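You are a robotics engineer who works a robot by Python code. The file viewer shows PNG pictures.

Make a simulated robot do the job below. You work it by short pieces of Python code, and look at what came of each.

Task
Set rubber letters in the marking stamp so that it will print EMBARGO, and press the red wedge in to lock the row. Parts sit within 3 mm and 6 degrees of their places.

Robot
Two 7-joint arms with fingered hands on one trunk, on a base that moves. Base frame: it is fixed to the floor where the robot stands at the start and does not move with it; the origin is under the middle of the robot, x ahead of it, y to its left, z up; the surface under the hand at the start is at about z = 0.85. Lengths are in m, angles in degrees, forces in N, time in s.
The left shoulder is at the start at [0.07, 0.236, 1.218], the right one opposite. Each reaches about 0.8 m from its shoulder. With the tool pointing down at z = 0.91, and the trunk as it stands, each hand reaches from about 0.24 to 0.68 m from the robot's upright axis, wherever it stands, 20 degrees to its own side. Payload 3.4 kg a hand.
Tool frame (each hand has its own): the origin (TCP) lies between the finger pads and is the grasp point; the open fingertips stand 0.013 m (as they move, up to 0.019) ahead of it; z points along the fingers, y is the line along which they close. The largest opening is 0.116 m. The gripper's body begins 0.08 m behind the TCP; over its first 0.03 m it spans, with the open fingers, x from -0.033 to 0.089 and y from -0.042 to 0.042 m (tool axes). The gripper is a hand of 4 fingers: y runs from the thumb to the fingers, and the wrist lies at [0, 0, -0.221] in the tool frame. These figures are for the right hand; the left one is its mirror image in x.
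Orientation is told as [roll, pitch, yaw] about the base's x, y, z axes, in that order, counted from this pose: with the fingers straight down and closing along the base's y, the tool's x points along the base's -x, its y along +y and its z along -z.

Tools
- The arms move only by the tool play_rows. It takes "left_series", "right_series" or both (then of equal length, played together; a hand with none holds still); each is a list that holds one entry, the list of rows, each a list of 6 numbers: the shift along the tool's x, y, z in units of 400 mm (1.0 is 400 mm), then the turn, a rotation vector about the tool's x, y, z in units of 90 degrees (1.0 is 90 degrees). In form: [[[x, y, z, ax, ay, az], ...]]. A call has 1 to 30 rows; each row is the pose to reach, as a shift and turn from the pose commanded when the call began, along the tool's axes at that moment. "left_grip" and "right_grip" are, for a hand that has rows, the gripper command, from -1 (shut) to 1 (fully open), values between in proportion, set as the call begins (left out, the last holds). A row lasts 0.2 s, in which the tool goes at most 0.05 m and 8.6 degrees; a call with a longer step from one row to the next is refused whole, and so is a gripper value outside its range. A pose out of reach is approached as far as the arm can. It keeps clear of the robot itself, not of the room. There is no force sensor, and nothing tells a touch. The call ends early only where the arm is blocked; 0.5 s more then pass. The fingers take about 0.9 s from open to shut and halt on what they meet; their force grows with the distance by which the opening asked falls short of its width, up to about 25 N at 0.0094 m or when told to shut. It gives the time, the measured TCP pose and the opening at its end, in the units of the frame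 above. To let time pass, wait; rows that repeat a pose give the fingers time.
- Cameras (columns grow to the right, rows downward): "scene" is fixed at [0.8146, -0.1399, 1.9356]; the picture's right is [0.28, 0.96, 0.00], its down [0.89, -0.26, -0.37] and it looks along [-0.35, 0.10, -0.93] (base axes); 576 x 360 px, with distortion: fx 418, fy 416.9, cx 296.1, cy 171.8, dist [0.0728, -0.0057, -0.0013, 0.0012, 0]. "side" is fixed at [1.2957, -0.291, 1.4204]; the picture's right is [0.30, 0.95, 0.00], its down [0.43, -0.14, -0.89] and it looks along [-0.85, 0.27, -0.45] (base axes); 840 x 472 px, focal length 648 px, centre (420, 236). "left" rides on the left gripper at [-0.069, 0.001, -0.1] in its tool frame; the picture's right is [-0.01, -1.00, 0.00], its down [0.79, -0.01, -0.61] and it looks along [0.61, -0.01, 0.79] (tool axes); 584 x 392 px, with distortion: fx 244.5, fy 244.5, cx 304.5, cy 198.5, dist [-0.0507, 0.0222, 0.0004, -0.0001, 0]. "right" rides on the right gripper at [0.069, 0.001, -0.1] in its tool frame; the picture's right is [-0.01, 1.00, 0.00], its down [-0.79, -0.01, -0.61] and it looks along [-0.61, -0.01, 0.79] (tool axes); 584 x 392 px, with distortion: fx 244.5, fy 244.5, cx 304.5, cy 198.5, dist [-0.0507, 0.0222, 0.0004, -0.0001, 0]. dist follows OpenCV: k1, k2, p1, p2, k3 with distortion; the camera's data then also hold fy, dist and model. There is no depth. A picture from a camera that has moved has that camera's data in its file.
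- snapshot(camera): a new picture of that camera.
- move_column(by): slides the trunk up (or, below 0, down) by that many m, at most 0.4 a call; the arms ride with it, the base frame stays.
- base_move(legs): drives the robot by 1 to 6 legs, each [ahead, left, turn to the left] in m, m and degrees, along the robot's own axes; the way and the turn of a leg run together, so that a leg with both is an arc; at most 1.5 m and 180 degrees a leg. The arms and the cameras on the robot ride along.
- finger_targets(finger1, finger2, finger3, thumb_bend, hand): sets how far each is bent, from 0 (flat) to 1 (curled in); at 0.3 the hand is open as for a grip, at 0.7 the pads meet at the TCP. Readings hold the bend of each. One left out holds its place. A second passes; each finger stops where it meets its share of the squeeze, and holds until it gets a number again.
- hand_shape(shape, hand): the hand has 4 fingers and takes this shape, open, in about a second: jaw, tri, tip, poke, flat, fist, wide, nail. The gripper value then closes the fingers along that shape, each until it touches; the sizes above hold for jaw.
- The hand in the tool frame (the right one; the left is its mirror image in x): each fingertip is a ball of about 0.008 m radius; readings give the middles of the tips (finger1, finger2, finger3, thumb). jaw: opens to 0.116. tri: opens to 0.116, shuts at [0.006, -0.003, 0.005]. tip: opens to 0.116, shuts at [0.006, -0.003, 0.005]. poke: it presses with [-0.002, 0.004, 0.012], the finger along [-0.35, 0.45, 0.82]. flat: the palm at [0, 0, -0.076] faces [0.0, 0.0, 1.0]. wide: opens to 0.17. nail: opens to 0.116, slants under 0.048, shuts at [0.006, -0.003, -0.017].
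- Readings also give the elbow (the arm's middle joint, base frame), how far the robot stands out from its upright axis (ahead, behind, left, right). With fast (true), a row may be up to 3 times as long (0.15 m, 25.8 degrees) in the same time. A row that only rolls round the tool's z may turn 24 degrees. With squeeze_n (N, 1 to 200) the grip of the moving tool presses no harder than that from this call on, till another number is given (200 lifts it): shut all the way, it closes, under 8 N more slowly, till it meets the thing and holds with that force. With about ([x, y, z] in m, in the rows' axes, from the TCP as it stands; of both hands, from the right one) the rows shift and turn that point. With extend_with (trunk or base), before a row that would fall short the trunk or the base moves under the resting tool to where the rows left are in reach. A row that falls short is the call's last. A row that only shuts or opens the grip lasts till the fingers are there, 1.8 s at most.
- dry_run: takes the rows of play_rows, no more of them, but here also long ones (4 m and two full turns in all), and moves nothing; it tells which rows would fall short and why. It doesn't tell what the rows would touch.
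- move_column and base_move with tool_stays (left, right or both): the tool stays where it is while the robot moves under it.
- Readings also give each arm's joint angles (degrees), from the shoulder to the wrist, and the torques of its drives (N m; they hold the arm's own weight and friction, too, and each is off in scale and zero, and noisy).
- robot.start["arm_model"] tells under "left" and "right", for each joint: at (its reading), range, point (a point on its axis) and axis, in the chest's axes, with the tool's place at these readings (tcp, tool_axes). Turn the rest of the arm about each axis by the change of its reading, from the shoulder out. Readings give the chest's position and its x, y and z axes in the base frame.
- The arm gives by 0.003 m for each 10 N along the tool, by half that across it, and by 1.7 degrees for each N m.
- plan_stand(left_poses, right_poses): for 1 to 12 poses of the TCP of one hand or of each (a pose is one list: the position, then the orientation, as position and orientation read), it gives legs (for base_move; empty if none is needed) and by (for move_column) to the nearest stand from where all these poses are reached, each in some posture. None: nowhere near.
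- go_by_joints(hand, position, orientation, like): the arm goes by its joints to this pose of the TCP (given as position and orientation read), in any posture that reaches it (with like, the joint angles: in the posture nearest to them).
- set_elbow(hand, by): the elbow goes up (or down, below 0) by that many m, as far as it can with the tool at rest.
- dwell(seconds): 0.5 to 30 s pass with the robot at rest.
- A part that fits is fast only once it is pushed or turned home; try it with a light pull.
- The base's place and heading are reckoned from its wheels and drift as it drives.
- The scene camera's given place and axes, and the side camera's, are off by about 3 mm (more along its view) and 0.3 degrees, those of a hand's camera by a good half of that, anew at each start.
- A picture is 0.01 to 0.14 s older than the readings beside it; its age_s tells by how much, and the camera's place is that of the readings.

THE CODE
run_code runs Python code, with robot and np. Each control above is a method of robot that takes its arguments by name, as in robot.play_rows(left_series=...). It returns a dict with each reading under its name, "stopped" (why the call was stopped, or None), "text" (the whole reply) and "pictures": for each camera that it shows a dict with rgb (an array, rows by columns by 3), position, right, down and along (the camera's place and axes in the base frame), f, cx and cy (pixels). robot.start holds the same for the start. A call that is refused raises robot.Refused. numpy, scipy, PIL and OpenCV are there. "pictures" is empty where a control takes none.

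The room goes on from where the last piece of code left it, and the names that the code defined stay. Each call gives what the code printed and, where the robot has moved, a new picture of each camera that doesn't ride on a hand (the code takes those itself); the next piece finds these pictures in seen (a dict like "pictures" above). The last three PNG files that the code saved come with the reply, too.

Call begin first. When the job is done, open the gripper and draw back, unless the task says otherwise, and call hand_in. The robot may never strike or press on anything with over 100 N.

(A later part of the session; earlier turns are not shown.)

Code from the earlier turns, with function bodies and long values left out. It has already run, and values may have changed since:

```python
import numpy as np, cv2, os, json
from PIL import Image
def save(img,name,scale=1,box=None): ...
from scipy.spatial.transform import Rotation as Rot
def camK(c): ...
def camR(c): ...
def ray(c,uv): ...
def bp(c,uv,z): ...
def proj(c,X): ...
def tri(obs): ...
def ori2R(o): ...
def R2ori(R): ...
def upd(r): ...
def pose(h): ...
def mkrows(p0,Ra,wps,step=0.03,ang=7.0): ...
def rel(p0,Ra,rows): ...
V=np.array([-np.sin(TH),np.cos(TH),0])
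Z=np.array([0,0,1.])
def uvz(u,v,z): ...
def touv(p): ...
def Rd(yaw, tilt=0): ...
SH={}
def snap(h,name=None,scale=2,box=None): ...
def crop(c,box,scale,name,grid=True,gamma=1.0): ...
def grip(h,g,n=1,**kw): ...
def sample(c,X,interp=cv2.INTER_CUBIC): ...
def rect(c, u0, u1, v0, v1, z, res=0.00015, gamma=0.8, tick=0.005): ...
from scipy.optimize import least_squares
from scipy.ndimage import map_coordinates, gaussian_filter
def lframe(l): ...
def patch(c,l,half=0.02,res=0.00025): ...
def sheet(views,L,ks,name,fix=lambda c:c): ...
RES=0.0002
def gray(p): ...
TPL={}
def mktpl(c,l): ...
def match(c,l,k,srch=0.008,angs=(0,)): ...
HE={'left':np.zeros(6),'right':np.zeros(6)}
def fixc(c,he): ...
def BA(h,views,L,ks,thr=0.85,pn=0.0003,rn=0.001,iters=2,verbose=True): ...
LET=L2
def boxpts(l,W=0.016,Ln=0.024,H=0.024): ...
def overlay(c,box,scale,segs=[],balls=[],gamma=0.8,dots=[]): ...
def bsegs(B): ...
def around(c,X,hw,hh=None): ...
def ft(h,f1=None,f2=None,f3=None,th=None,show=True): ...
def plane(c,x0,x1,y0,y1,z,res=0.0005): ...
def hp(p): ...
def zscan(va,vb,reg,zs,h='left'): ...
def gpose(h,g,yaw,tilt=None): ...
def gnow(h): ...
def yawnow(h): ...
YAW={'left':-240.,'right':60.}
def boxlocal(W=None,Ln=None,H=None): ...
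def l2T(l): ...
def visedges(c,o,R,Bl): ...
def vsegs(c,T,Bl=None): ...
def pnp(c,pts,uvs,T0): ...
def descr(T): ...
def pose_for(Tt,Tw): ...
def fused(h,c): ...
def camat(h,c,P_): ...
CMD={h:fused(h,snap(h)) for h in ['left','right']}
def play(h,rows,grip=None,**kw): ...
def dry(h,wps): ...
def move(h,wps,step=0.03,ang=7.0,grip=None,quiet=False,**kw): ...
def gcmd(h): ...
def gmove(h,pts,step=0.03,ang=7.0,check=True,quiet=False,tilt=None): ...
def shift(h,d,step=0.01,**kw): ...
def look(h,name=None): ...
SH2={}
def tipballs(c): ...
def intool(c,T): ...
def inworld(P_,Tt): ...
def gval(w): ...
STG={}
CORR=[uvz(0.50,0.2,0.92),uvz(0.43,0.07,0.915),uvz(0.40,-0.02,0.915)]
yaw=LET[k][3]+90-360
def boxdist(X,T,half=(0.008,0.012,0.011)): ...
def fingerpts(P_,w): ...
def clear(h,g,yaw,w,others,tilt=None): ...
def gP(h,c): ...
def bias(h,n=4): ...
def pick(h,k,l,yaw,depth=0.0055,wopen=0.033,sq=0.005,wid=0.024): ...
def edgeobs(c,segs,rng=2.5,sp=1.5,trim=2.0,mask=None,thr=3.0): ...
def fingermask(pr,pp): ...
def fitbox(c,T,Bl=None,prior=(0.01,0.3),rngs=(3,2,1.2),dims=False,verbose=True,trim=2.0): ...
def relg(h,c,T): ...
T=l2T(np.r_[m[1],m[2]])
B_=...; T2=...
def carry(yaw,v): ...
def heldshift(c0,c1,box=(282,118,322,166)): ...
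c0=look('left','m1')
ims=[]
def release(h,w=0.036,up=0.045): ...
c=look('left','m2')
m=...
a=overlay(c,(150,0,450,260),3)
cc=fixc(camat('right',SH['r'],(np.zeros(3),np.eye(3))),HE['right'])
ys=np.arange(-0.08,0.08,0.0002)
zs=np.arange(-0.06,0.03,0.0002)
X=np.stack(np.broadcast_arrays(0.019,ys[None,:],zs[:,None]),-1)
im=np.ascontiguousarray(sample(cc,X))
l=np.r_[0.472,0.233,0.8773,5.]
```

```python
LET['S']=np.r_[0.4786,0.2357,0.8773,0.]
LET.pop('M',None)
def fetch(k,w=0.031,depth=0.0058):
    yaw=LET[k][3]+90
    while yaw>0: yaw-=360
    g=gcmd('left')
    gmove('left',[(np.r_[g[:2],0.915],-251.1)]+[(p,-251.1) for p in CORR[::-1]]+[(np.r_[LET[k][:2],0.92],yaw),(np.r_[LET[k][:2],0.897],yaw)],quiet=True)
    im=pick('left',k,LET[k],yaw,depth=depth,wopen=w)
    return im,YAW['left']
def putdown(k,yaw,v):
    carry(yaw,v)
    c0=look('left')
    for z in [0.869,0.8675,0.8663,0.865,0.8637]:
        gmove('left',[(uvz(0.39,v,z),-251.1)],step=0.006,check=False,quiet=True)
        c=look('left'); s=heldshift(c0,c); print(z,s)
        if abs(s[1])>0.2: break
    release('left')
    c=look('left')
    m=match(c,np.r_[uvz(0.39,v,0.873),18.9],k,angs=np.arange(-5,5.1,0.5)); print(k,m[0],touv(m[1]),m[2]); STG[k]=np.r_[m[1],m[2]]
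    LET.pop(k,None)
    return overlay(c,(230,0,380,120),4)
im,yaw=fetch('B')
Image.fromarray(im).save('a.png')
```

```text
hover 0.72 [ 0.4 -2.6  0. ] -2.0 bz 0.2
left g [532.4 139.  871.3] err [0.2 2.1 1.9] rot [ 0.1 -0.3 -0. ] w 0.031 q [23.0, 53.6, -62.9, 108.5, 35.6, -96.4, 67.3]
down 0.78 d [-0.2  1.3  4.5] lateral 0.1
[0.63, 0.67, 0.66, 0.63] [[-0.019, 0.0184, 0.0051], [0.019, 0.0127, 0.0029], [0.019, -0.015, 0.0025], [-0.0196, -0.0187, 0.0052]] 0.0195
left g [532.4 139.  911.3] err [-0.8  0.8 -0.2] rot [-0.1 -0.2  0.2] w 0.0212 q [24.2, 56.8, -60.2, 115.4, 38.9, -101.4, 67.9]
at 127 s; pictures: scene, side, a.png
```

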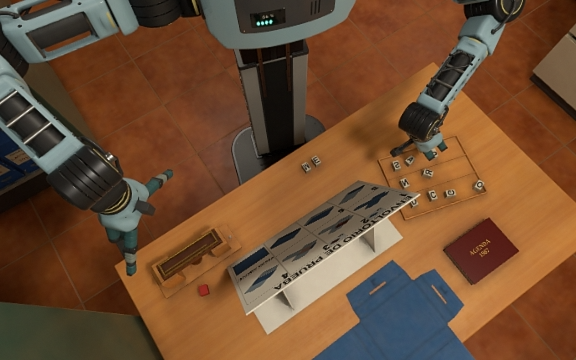

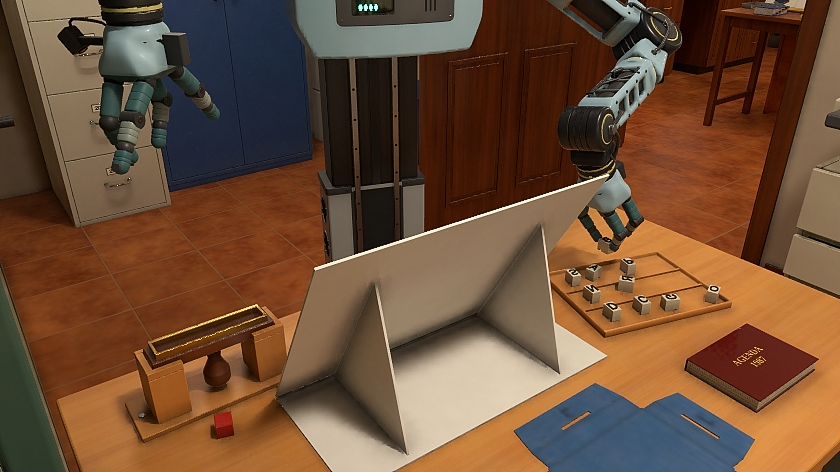

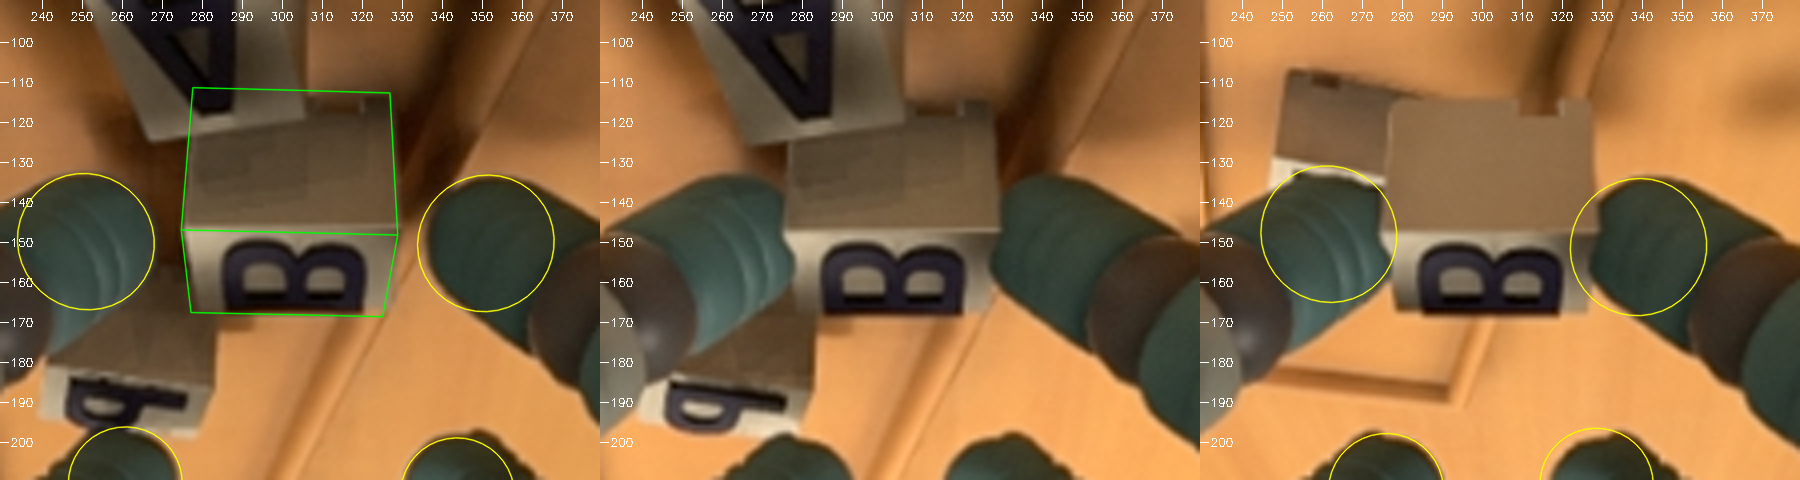

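```python
a=putdown('B',yaw,-0.168)
im,yaw=fetch('A',w=0.030)
Image.fromarray(np.hstack([a,im[:,:1200]])).save('a.png'); Image.fromarray(im[:,1200:]).save('b.png')
```

```text
left g [ 390. -168.  880.] err [ 0.5  2.5 -0.4] rot [ 0.2 -0.1 -0. ] w 0.0188 q [11.5, 22.9, -64.5, 110.0, 22.0, -68.8, -95.2]
0.869 (np.float64(-0.125), np.float64(0.0), 0.99)
0.8675 (np.float64(0.125), np.float64(-0.125), 0.99)
0.8663 (np.float64(0.125), np.float64(0.375), 0.98)
B 0.69876236 [ 0.3895 -0.1672  0.873 ] 17.9
hover 0.83 [-1.9 -0.7  0. ] 1.0 bz 0.9
left g [538.6 106.4 870.6] err [-0.2  2.3  2. ] rot [ 0.4 -0.   0.1] w 0.0306 q [9.1, 61.7, -59.0, 120.5, 11.5, -70.5, 4.0]
down 0.78 d [-0.1  1.3  5.1] lateral -1.3
[0.63, 0.67, 0.68, 0.63] [[-0.0194, 0.0184, 0.0046], [0.0196, 0.0127, 0.0025], [0.0192, -0.0118, 0.003], [-0.0185, -0.0194, 0.0057]] 0.0194
left g [538.4 107.6 910.6] err [-0.3  2.5  0.2] rot [0.3 0.  0.1] w 0.0189 q [10.2, 66.1, -56.4, 127.9, 15.9, -74.6, 3.6]
at 159 s; pictures: scene, side, a.png, b.png
```

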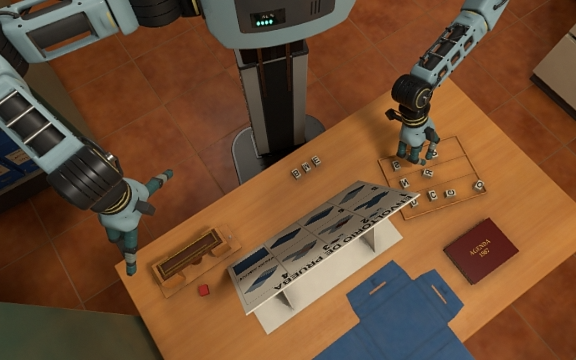

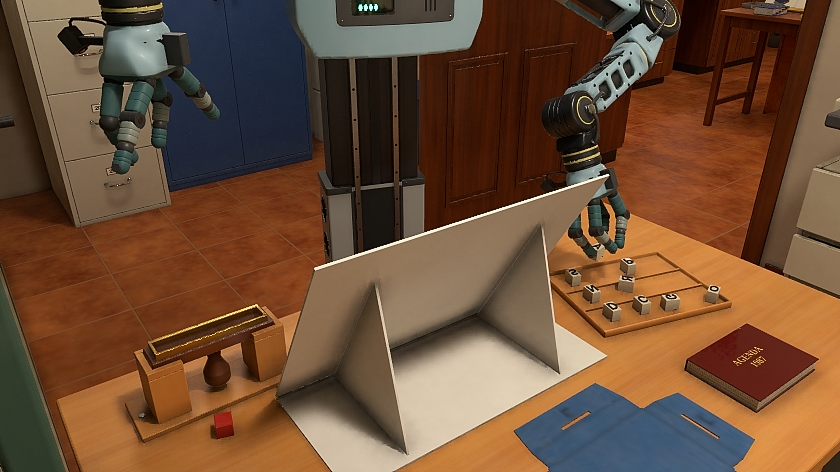

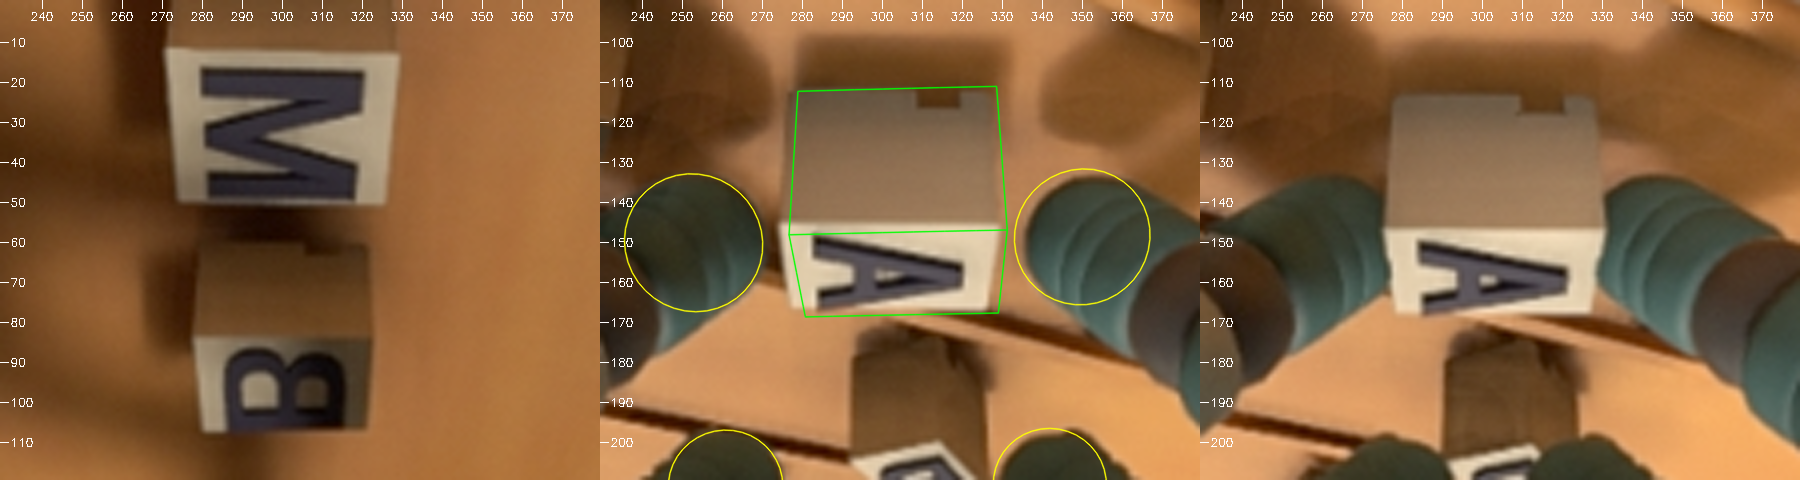

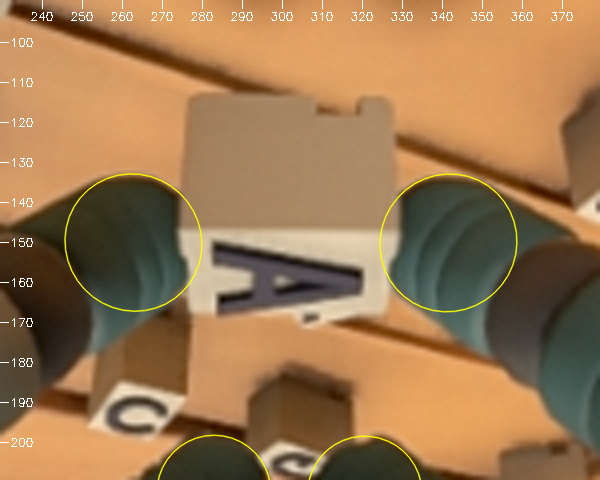

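```python
a=putdown('A',yaw,-0.20)
im,yaw=fetch('R',w=0.032)
Image.fromarray(np.hstack([a,im[:,:600],im[:,1200:]])).save('a.png')
```

```text
left g [ 390. -200.  880.] err [1.3 1.5 2. ] rot [-0.3 -0.2 -0.1] w 0.0189 q [12.4, 15.9, -63.8, 104.5, 20.6, -70.2, -96.2]
0.869 (np.float64(0.0), np.float64(0.0), 1.0)
0.8675 (np.float64(0.0), np.float64(0.0), 1.0)
0.8663 (np.float64(0.375), np.float64(0.625), 0.99)
A 0.62354344 [ 0.3986 -0.2023  0.873 ] 13.899999999999999
Traceback (most recent call last):
  File "code33", line 3, in <module>
    im,yaw=fetch('R',w=0.032)
           ~~~~~^^^^^^^^^^^^^
  File "code31", line 8, in fetch
    gmove('left',[(np.r_[g[:2],0.915],-251.1)]+[(p,-251.1) for p in CORR[::-1]]+[(np.r_[LET[k][:2],0.92],yaw),(np.r_[LET[k][:2],0.897],yaw)],quiet=True)
    ~~~~~^^^^^^^^^^^^^^^^^^^^^^^^^^^^^^^^^^^^^^^^^^^^^^^^^^^^^^^^^^^^^^^^^^^^^^^^^^^^^^^^^^^^^^^^^^^^^^^^^^^^^^^^^^^^^^^^^^^^^^^^^^^^^^^^^^^^^^^^^^^^^^^
  File "code24", line 49, in gmove
    if not t.startswith('every'): raise RuntimeError(t)
                                  ^^^^^^^^^^^^^^^^^^^^^
RuntimeError: left hand would fall short: row 19, 20, 21, 22 (row 19: joint 7 at its end (1 is at the shoulder); short by 0.003 m and 156.0 degrees; another posture of the arm reaches the last pose; with extend_with the robot looks for a place from which the rows are in reach)
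left fingertips at the last pose, as now bent (base frame): [[0.538, 0.334, 0.898], [0.51, 0.353, 0.915], [0.479, 0.311, 0.915], [0.507, 0.291, 0.899]]
at 172 s; pictures: scene, side
```

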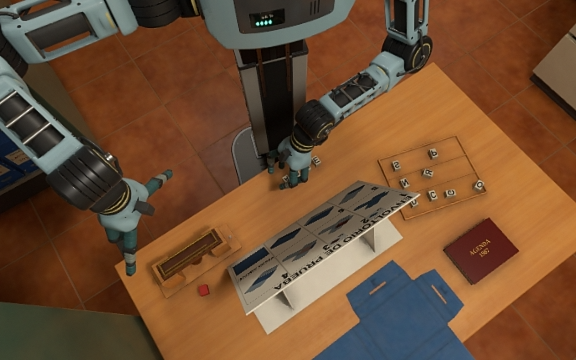

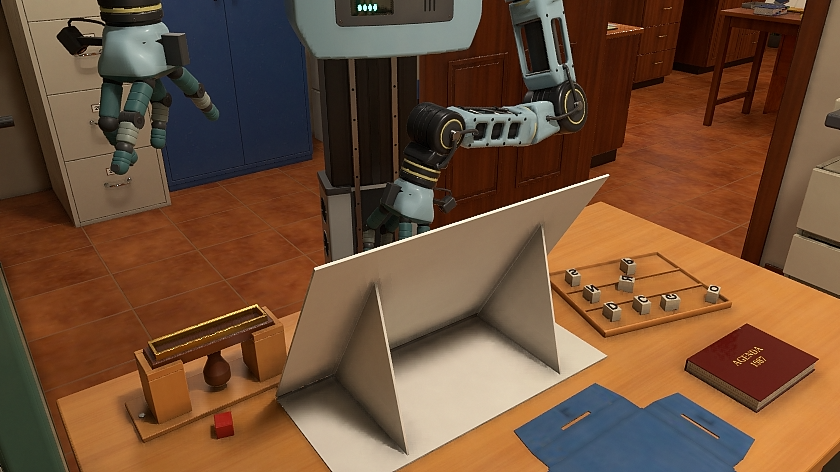

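```python
c=look('left'); a=overlay(c,(200,0,400,160),3,vsegs(c,l2T(np.r_[uvz(0.39,-0.2,0.873),18.9])))
def fetch(k,w=0.031,depth=0.0058):
    yaw=LET[k][3]+90
    while yaw>0: yaw-=360
    g=gcmd('left'); ym=(yaw-251.1)/2; mid=(CORR[0]+np.r_[LET[k][:2],0.92])/2+V*0.02
    gmove('left',[(np.r_[g[:2],0.915],-251.1)]+[(p,-251.1) for p in CORR[::-1]]+[(mid,ym)],quiet=True)
    gmove('left',[(np.r_[LET[k][:2],0.92],yaw),(np.r_[LET[k][:2],0.897],yaw)],quiet=True)
    im=pick('left',k,LET[k],yaw,depth=depth,wopen=w)
    return im,YAW['left']
def carry(yaw,v):
    g=gcmd('left'); ym=(yaw-251.1)/2; mid=(CORR[0]+np.r_[g[:2],0.92])/2+V*0.02
    gmove('left',[(np.r_[g[:2],0.92],yaw),(mid,ym)],quiet=True)
    gmove('left',[(p,-251.1) for p in CORR]+[(uvz(0.39,v,0.915),-251.1)],quiet=True)
    gmove('left',[(uvz(0.39,v,0.88),-251.1)],step=0.015)
im,yaw=fetch('R',w=0.032)
Image.fromarray(np.hstack([a,im[:,:600],im[:,1200:]])).save('a.png')
```

```text
hover 0.84 [ 0.6 -1.5  0. ] -1.5 bz 1.2
left g [597.5 119.3 870.3] err [-1.4  0.5  0.4] rot [-0.1 -0.1  0.4] w 0.032 q [29.5, 40.0, -51.5, 82.7, 46.2, -102.5, 84.3]
down 0.76 d [-0.7  0.   6.4] lateral -0.4
[0.63, 0.68, 0.68, 0.63] [[-0.0194, 0.0191, 0.0045], [0.0195, 0.0136, 0.0026], [0.019, -0.0117, 0.0039], [-0.019, -0.0182, 0.0047]] 0.0204
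left g [597.5 119.3 910.3] err [-0.7  0.9  0.4] rot [ 0.1 -0.2 -0.2] w 0.0204 q [30.1, 43.0, -49.1, 90.2, 48.6, -108.1, 85.9]
at 190 s; pictures: scene, side, a.png
```

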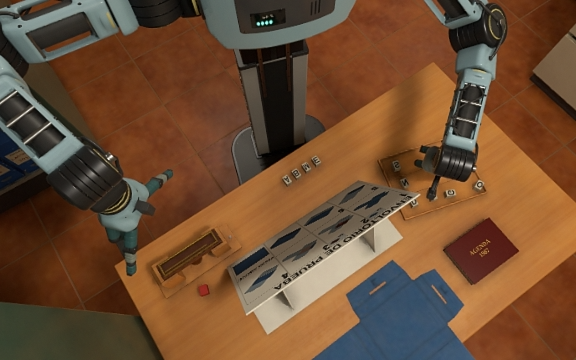

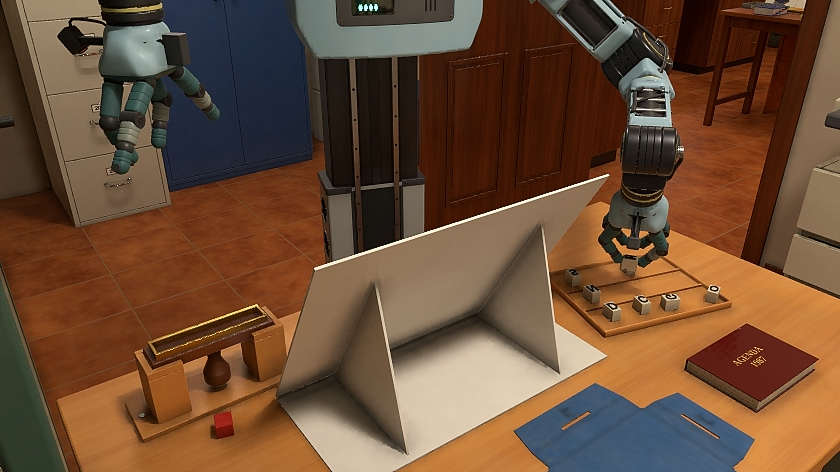

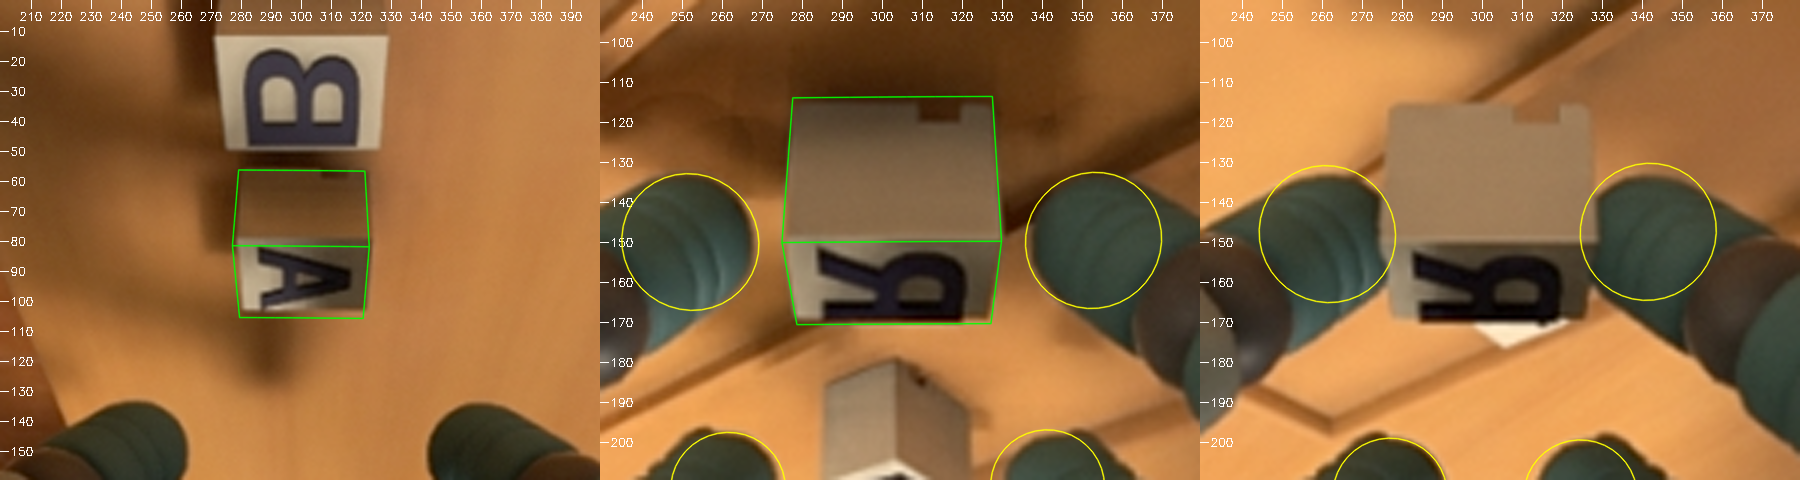

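```python
STG['A']=np.r_[uvz(0.39,-0.2,0.873),18.9]
def nrm(g):
    g=np.log(g+8); return (g-gaussian_filter(g,9,mode='reflect')).astype(np.float32)
def match(c,l,k,srch=0.006,angs=(0,)):
    best=None; tp=nrm(TPL[k])[3:-3,2:-2]
    for da in angs:
        l2=np.array(l,float); l2[3]+=da
        g=nrm(gray(patch(c,l2,0.012+srch,RES)))
        m=cv2.matchTemplate(g,tp,cv2.TM_CCOEFF_NORMED)
        iy,ix=np.unravel_index(m.argmax(),m.shape); s=m.max()
        dx=dy=0
        if 0<ix<m.shape[1]-1: dx=0.5*(m[iy,ix-1]-m[iy,ix+1])/(m[iy,ix-1]-2*s+m[iy,ix+1])
        if 0<iy<m.shape[0]-1: dy=0.5*(m[iy-1,ix]-m[iy+1,ix])/(m[iy-1,ix]-2*s+m[iy+1,ix])
        o,up,rt=lframe(l2)
        X=o+rt*(ix+dx-(m.shape[1]-1)/2)*RES-up*(iy+dy-(m.shape[0]-1)/2)*RES
        if best is None or s>best[0]: best=(s,X,l2[3])
    return best
print(match(c,STG['A'],'A',angs=np.arange(-5,5.1,1)),STG['A'])
a=putdown('R',yaw,-0.232)
im,yaw=fetch('G',w=0.030)
Image.fromarray(np.hstack([a,im[:,:600],im[:,1200:]])).save('a.png')
```

```text
(np.float32(0.73522), array([ 0.4349, -0.0618,  0.873 ]), np.float64(17.9)) [ 0.4338 -0.0629  0.873  18.9   ]
left g [ 390. -232.  880.] err [-0.1 -1.4 -1.6] rot [-0.1  0.1  0.1] w 0.0197 q [16.9, 10.3, -66.8, 97.4, 21.2, -69.3, -94.0]
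0.869 (np.float64(0.375), np.float64(-0.125), 0.99)
0.8675 (np.float64(-0.25), np.float64(0.125), 0.99)
0.8663 (np.float64(-0.5), np.float64(0.5), 0.98)
R 0.7377577 [ 0.3887 -0.2314  0.873 ] 17.4
hover 0.75 [-2.4 -0.4  0. ] -0.5 bz 0.4
left g [670.9 132.7 871.1] err [1.3 1.6 1.3] rot [ 0.1 -0.3  0.4] w 0.0296 q [11.6, 59.1, -41.4, 96.5, 42.8, -46.5, -63.7]
down 0.73 d [-0.7 -0.4  5.5] lateral 0.5
[0.63, 0.67, 0.68, 0.63] [[-0.0189, 0.0178, 0.0047], [0.0188, 0.0125, 0.0028], [0.0188, -0.0123, 0.0027], [-0.0192, -0.0174, 0.0049]] 0.0192
left g [670.9 132.7 911.1] err [0.3 3.2 2.1] rot [ 0.1 -0.3  0.4] w 0.0187 q [11.9, 64.1, -39.3, 103.5, 45.6, -50.4, -61.6]
at 223 s; pictures: scene, side, a.png
```

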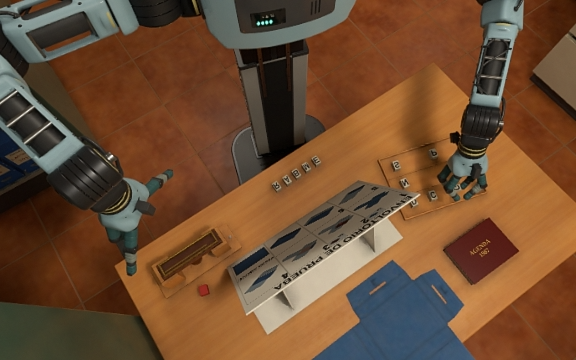

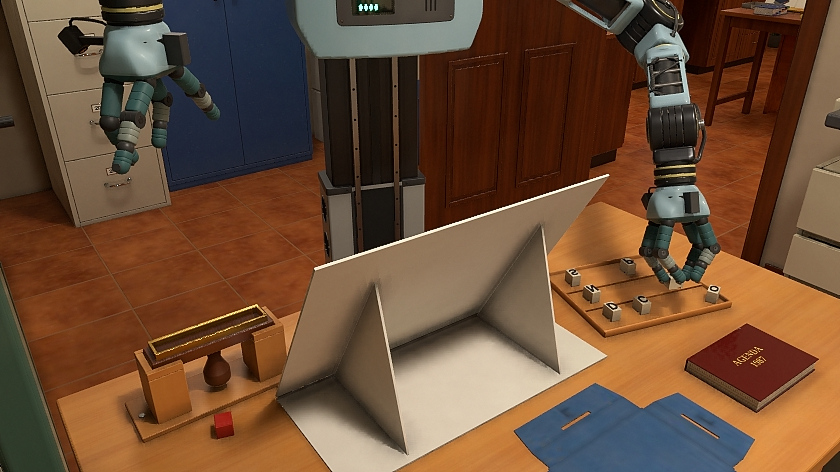

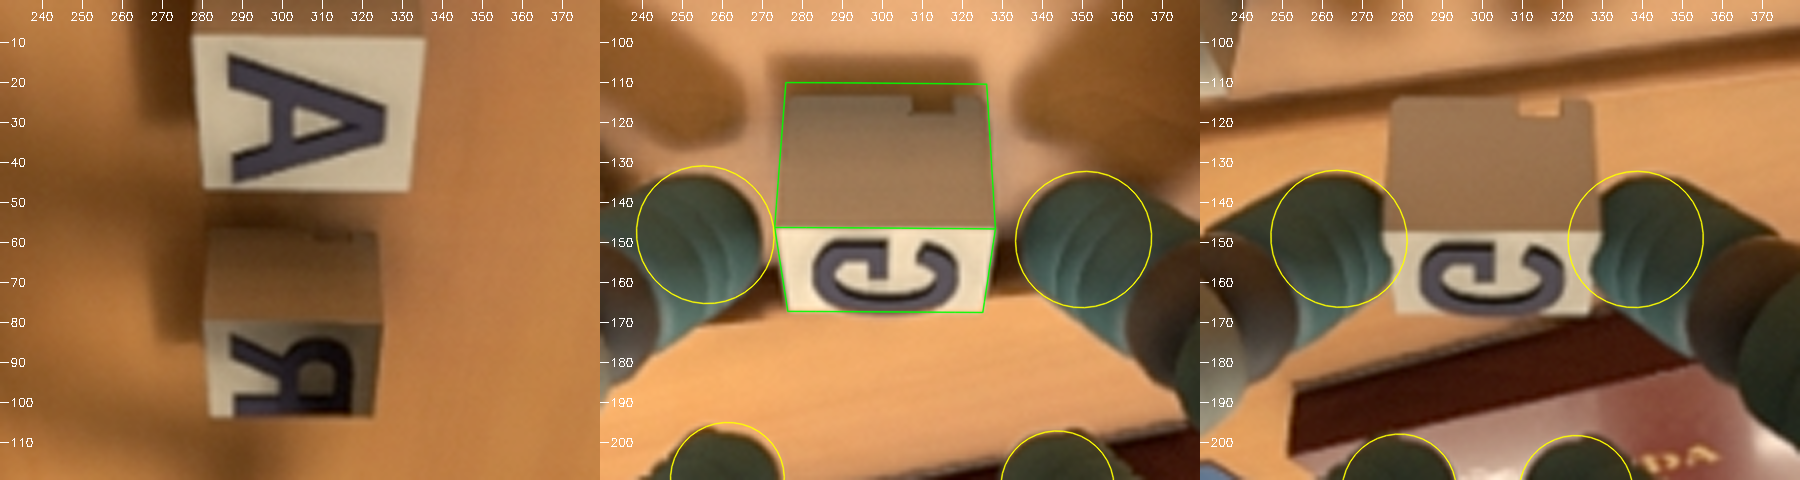

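```python
a=putdown('G',yaw,-0.264)
im,yaw=fetch('O',w=0.032,depth=0.0055)
Image.fromarray(np.hstack([a,im[:,:600],im[:,1200:]])).save('a.png')
```

```text
left g [ 390. -264.  880.] err [ 1.6  1.5 -0.8] rot [-0.1 -0.   0.2] w 0.02 q [18.2, 4.0, -66.3, 90.8, 20.3, -69.3, -94.8]
0.869 (np.float64(-0.375), np.float64(-0.125), 0.99)
0.8675 (np.float64(-0.375), np.float64(0.0), 1.0)
0.8663 (np.float64(-0.125), np.float64(0.75), 0.99)
G 0.81088674 [ 0.3902 -0.2628  0.873 ] 16.9
hover 0.79 [-0.9 -2.5  0. ] -2.0 bz -0.3
left g [695.9 207.1 872.1] err [-2.1  1.4  0.3] rot [-0.1  0.1 -0.1] w 0.0302 q [15.1, 59.2, -42.6, 91.6, 31.8, -59.3, -17.2]
down 0.78 d [ 0.9 -0.3  5.4] lateral 0.8
[0.62, 0.67, 0.66, 0.63] [[-0.0185, 0.0185, 0.0048], [0.0192, 0.0126, 0.0027], [0.0189, -0.0134, 0.0028], [-0.0193, -0.0171, 0.0044]] 0.02
left g [696.1 206.4 912.1] err [0.4 0.7 1.2] rot [-0.1  0.1 -0.1] w 0.0191 q [15.7, 63.8, -40.3, 98.3, 35.6, -63.8, -17.0]
at 254 s; pictures: scene, side, a.png
```

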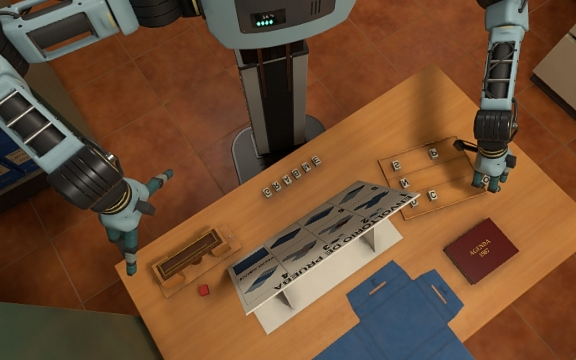

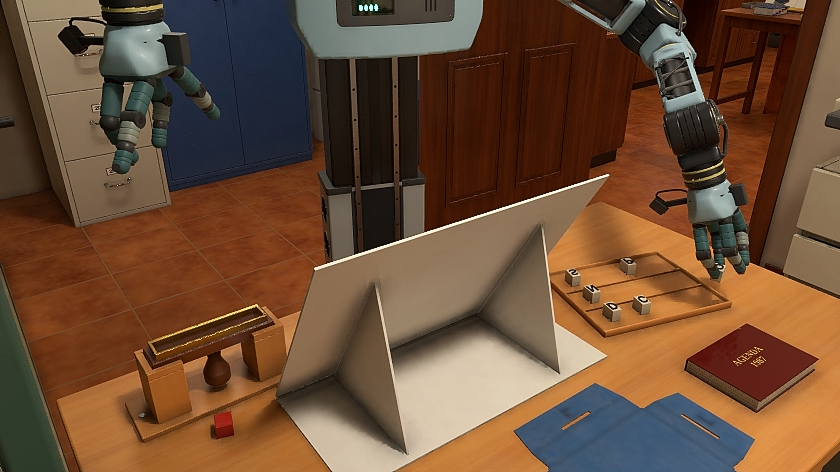

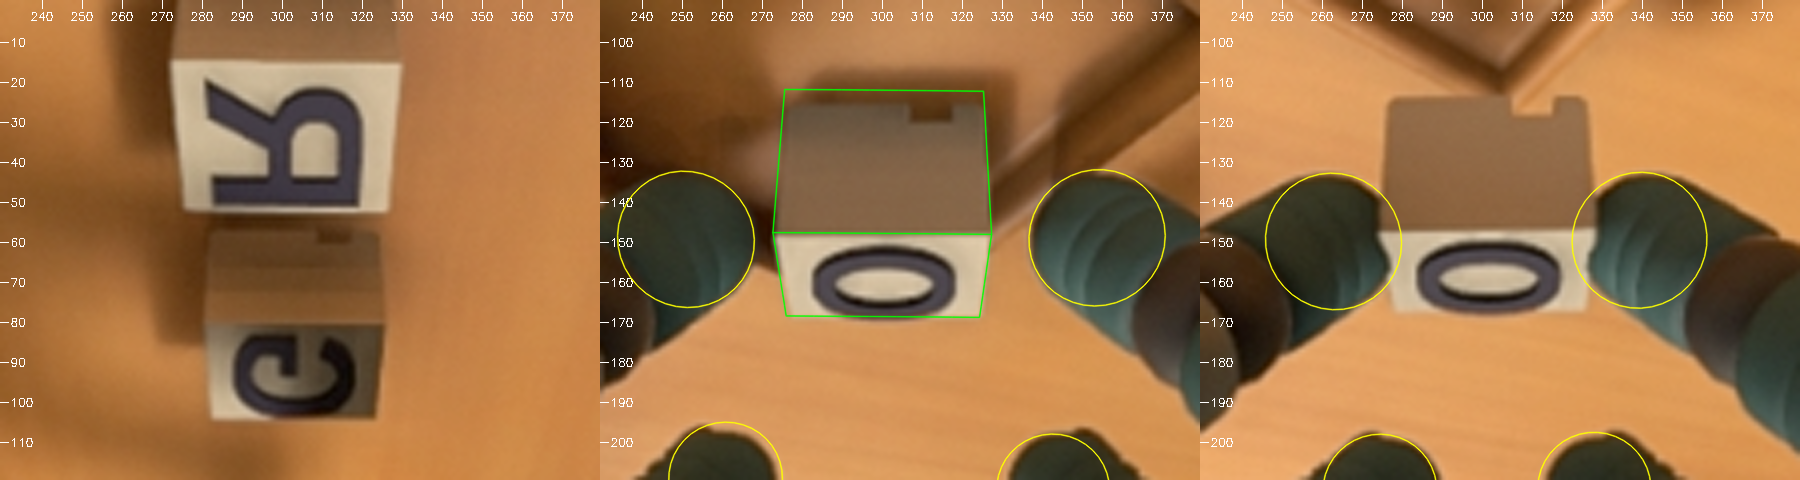

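```python
a=putdown('O',yaw,-0.296)
g=gcmd('left')
gmove('left',[(np.r_[g[:2],0.92],-251.1)]+[(p,-251.1) for p in CORR[::-1]]+[(uvz(0.55,0.27,0.95),-170)],quiet=True)
gmove('left',[(uvz(0.55,0.30,1.02),-110)],tilt=0)
Image.fromarray(a).save('a.png')
for k in STG: print(k,touv(STG[k][:3]),STG[k][3])
```

```text
left g [ 390. -296.  880.] err [ 1.2  1.7 -0.8] rot [ 0.1 -0.2  0.2] w 0.0193 q [19.0, -3.2, -64.8, 82.8, 18.3, -68.8, -96.5]
0.869 (np.float64(0.0), np.float64(-0.5), 0.99)
O 0.8478042 [ 0.3895 -0.2943  0.873 ] 14.899999999999999
left g [ 550.  300. 1020.] err [-0.4  1.4  0.8] rot [ 0.2 -0.2  0.1] w 0.0352 q [-27.3, 141.6, -36.4, 117.8, 149.1, -19.4, -40.9]
E [ 0.3882 -0.0992  0.873 ] 18.4
M [ 0.3918 -0.1333  0.873 ] 18.4
B [ 0.3895 -0.1672  0.873 ] 17.9
A [ 0.39  -0.2    0.873] 18.9
R [ 0.3887 -0.2314  0.873 ] 17.4
G [ 0.3902 -0.2628  0.873 ] 16.9
O [ 0.3895 -0.2943  0.873 ] 14.899999999999999
at 281 s; pictures: scene, side, a.png
```

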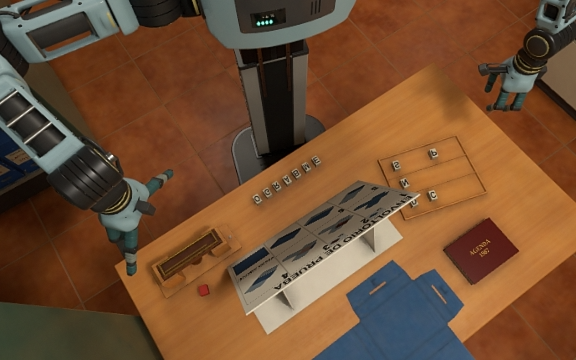

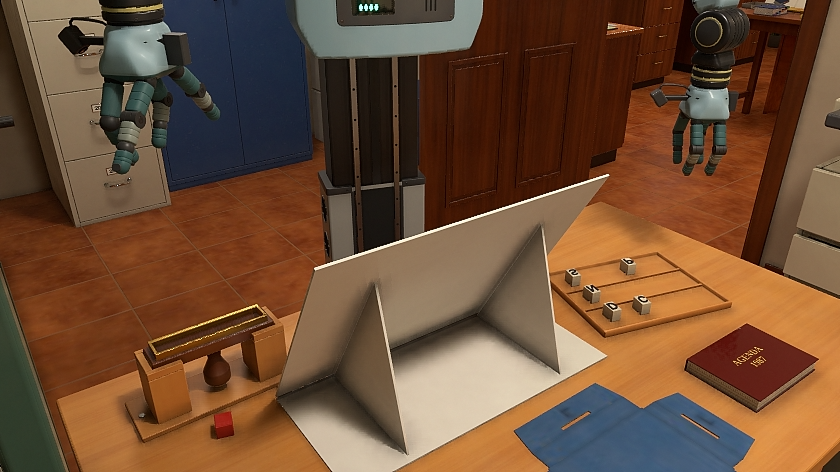

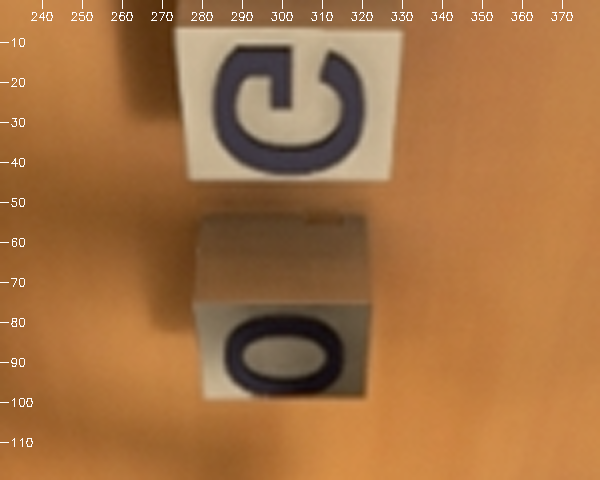

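```python
r=upd(robot.move_column(by=-0.07)); print(r['text'])
r=grip('right',1,n=5)
CMD={h:fused(h,snap(h)) for h in ['left','right']}
YAW['right']=60.
gmove('right',[(uvz(0.39,-0.30,1.06),108.9)],tilt=0)
views=[(uvz(0.39,-0.25,0.95),108.9,0),(uvz(0.39,-0.20,0.95),108.9,30),(uvz(0.37,-0.22,0.96),60,0),(uvz(0.37,-0.2,0.96),15,0),(uvz(0.41,-0.22,0.96),160,0),(uvz(0.41,-0.2,0.96),205,5),(uvz(0.39,-0.26,0.93),108.9,-20)]
ims=[];qv=[]
for i,(g,yaw,t) in enumerate(views):
    try: gmove('right',[(g,yaw)],tilt=t)
    except RuntimeError as e: print(i,e); continue
    c=look('right','q%d'%i); SH['q%d'%i]=SH2['q%d'%i]; qv.append('q%d'%i); ims.append(c['rgb'])
ims+= [np.zeros_like(ims[0])]*(9-len(ims))
Image.fromarray(np.vstack([np.hstack(ims[i:i+3]) for i in (0,3,6)])).save('a.png')
```

```text
time: 282.3
left_position: [0.4299, 0.4812, 0.9559]
left_orientation: [0.0, 0.3, -109.9]
left_grip_width: 0.0352
left_shape: jaw
left_bend: [0.58, 0.58, 0.58, 0.58]
left_fingertips: [[-0.0187, 0.0264, 0.0048], [0.0189, 0.0265, 0.0041], [0.0192, -0.0262, 0.0056], [-0.019, -0.026, 0.0052]]
left_joint angles: [-27.4, 140.9, -36.2, 117.6, 147.6, -19.5, -39.7]
left_joint torques: [6.99, 6.49, 1.03, -2.29, -0.1, 0.01, -0.1]
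left_elbow: [0.3107, 0.4189, 1.4531]
right_position: [0.5483, -0.3625, 1.1108]
right_orientation: [0.1, -0.2, 60.1]
right_grip_width: 0.0381
right_shape: fingers
right_bend: [0.57, 0.0, 0.0, 0.57]
right_fingertips: [[0.0188, 0.0268, 0.0051], [-0.0191, 0.0917, -0.0112], [-0.0193, -0.092, -0.0118], [0.019, -0.0271, 0.0056]]
right_joint angles: [106.8, 80.3, -99.8, 112.4, -84.8, 94.9, 62.1]
right_joint torques: [9.16, -3.47, 4.07, -0.14, -0.04, -0.06, -0.1]
right_elbow: [0.2748, -0.5015, 1.3016]
trunk travel left (down, up): [-0.791, 0.149]
robot x, y, heading: [0.13, 0.0045, 0.2]
stands out: [0.519, 0.263, 0.527, 0.565]
chest position: [0.1326, 0.0016, 1.2864]
chest axes: [[1.0, 0.0023, -0.0019], [-0.0023, 1.0, -0.0001], [0.0019, 0.0001, 1.0]]
right g [ 390. -300. 1060.] err [0.1 1.9 1.1] rot [ 0.  -0.1 -0.2] w 0.1161 q [101.1, 52.5, -99.6, 135.3, -85.8, 84.6, 63.5]
right g [ 390. -250.  950.] err [-0.2  0.5  0.5] rot [-0.1 -0.  -0.2] w 0.1161 q [87.6, 38.3, -110.3, 129.4, -105.7, 74.7, 75.0]
right g [ 390. -200.  950.] err [ 0.2  0.1 -1.4] rot [-0.3  0.2 -0.3] w 0.1161 q [84.9, 0.5, -114.4, 109.3, -101.6, 99.1, 93.5]
right g [ 370. -220.  960.] err [-0.5 -0.9 -0.6] rot [-0.1 -0.  -0.2] w 0.1161 q [83.2, 35.7, -104.6, 130.2, -106.5, 79.8, 127.1]
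right g [ 370. -200.  960.] err [ 0.1 -0.8 -1.5] rot [-0.4 -0.   0. ] w 0.1161 q [78.9, 34.3, -100.7, 128.6, -107.9, 83.0, 171.3]
right g [ 410. -220.  960.] err [-0.5 -0.2 -0.1] rot [-0.2  0.3 -0.2] w 0.1161 q [89.4, 32.8, -110.6, 127.4, -103.3, 73.9, 26.8]
right g [ 410. -200.  960.] err [ 0.   1.5 -1. ] rot [-0.4 -0.1 -0. ] w 0.1161 q [92.4, 31.8, -114.8, 131.8, -110.0, 70.6, -11.1]
right g [ 390. -260.  930.] err [-0.4  0.  -1. ] rot [-0.3  0.1 -0. ] w 0.1161 q [85.6, 54.9, -113.8, 127.3, -96.4, 54.1, 51.3]
at 306 s; pictures: scene, side, a.png
```

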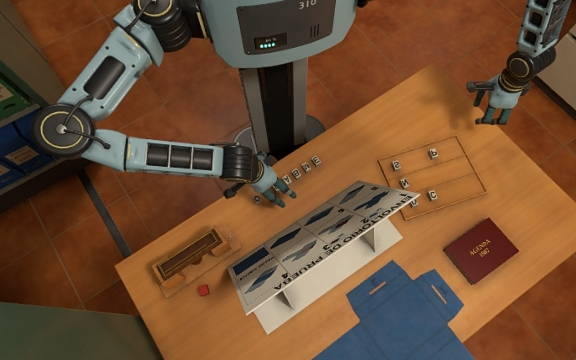

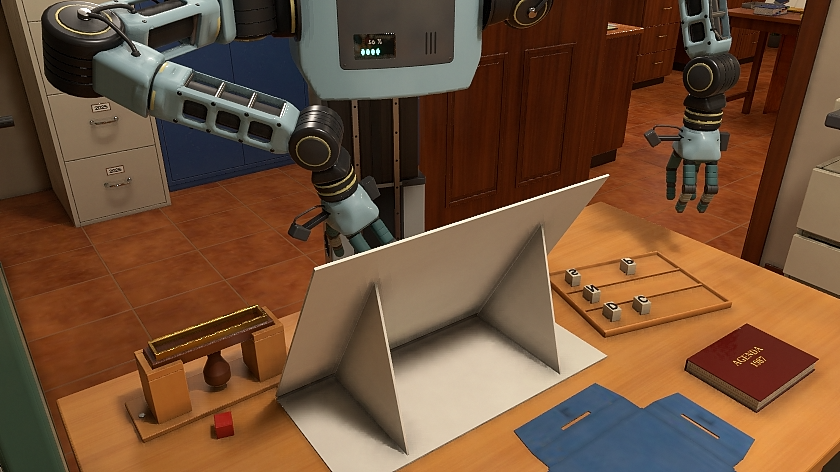

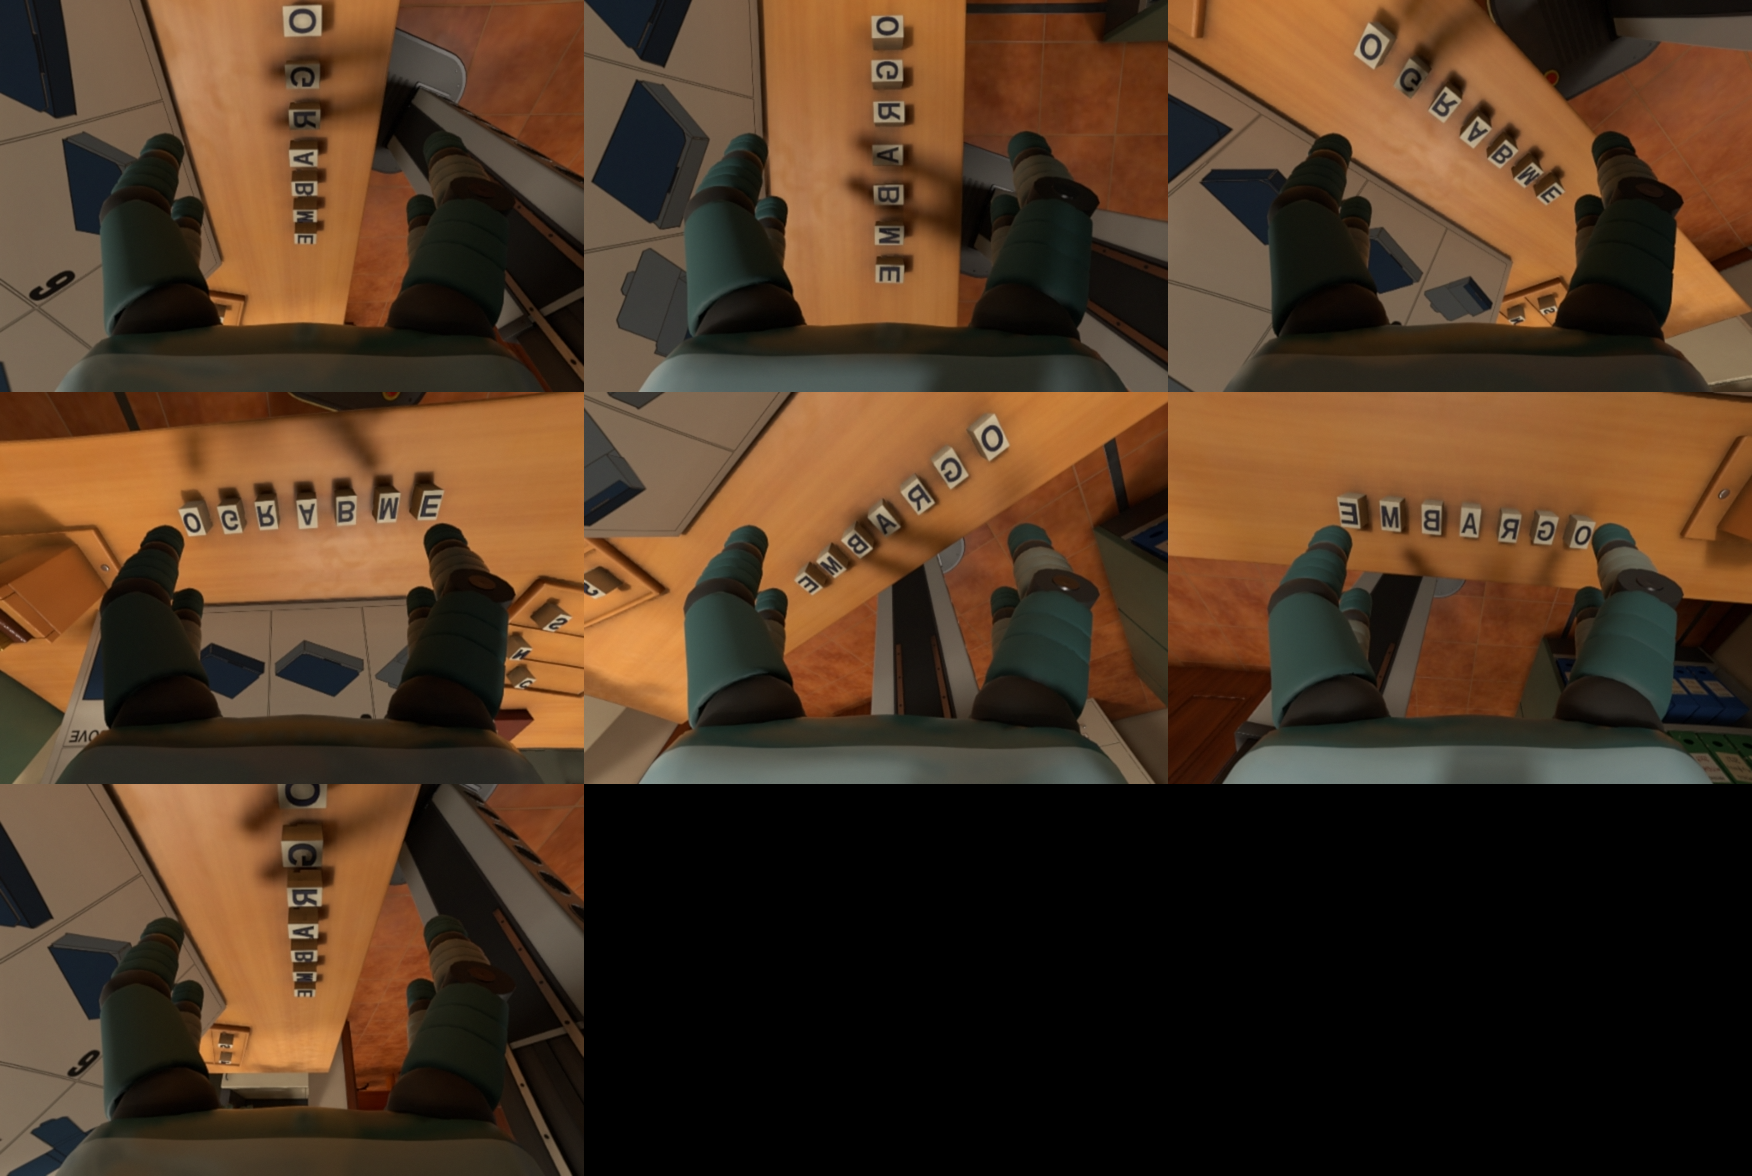

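```python
for n in qv:
    c_=SH2[n]; Pf=c_['P']; Pc=c_['cmd']
    SH[n]=camat('right',c_,((Pf[0]+Pc[0])/2,Rot.from_matrix(np.array([Pf[1],Pc[1]])).mean().as_matrix()))
W7=list('EMBARGO')
he,L2=BA('right',qv,STG,W7,thr=0.6,pn=0.0005,rn=0.002,iters=3)
for k in W7: print(k,touv(L2[k][:3]),L2[k][3])
sheet(qv,L2,W7,'a.png',lambda c:fixc(c,he))
```

```text
48 rms px 0.05937259129215186 he mm [ 0.3391  0.6094 -0.5084] deg [ 0.0506 -0.0194 -0.03  ] z 0.8712749119379721
48 rms px 0.06185178229964379 he mm [ 0.3411  0.649  -0.5466] deg [ 0.0512 -0.0204 -0.0295] z 0.8713217372532145
48 rms px 0.06220747377418774 he mm [ 0.3386  0.6405 -0.5451] deg [ 0.0492 -0.0199 -0.0291] z 0.8713238370756999
[[ 0.2096  0.6565  0.2182 -0.0882 -0.0014  0.0622]
 [-0.027  -0.0008  0.3917 -0.019  -0.007   0.0171]
 [-0.102  -0.1544 -0.4218  0.041  -0.0212  0.0084]
 [-0.1245  0.0575 -0.0524 -0.0097  0.0006 -0.1172]
 [-0.0321 -0.0993  0.3944 -0.0286 -0.037  -0.0209]
 [ 0.1011 -0.3841 -0.3005  0.0853 -0.0072  0.0553]
 [ 0.0082  0.1386 -0.2434  0.0427  0.0739 -0.0426]]
sd [0.453  0.7808 1.9285 1.9939 2.1621 2.6444 1.0853]
E [ 0.3886 -0.1007  0.8713] 18.4
M [ 0.3897 -0.1349  0.8713] 18.4
B [ 0.3894 -0.1685  0.8713] 17.9
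A [ 0.3911 -0.2008  0.8713] 18.9
R [ 0.3888 -0.2337  0.8713] 17.4
G [ 0.39   -0.2643  0.8713] 16.9
O [ 0.3894 -0.2961  0.8713] 14.899999999999999
at 306 s; pictures: a.png
```

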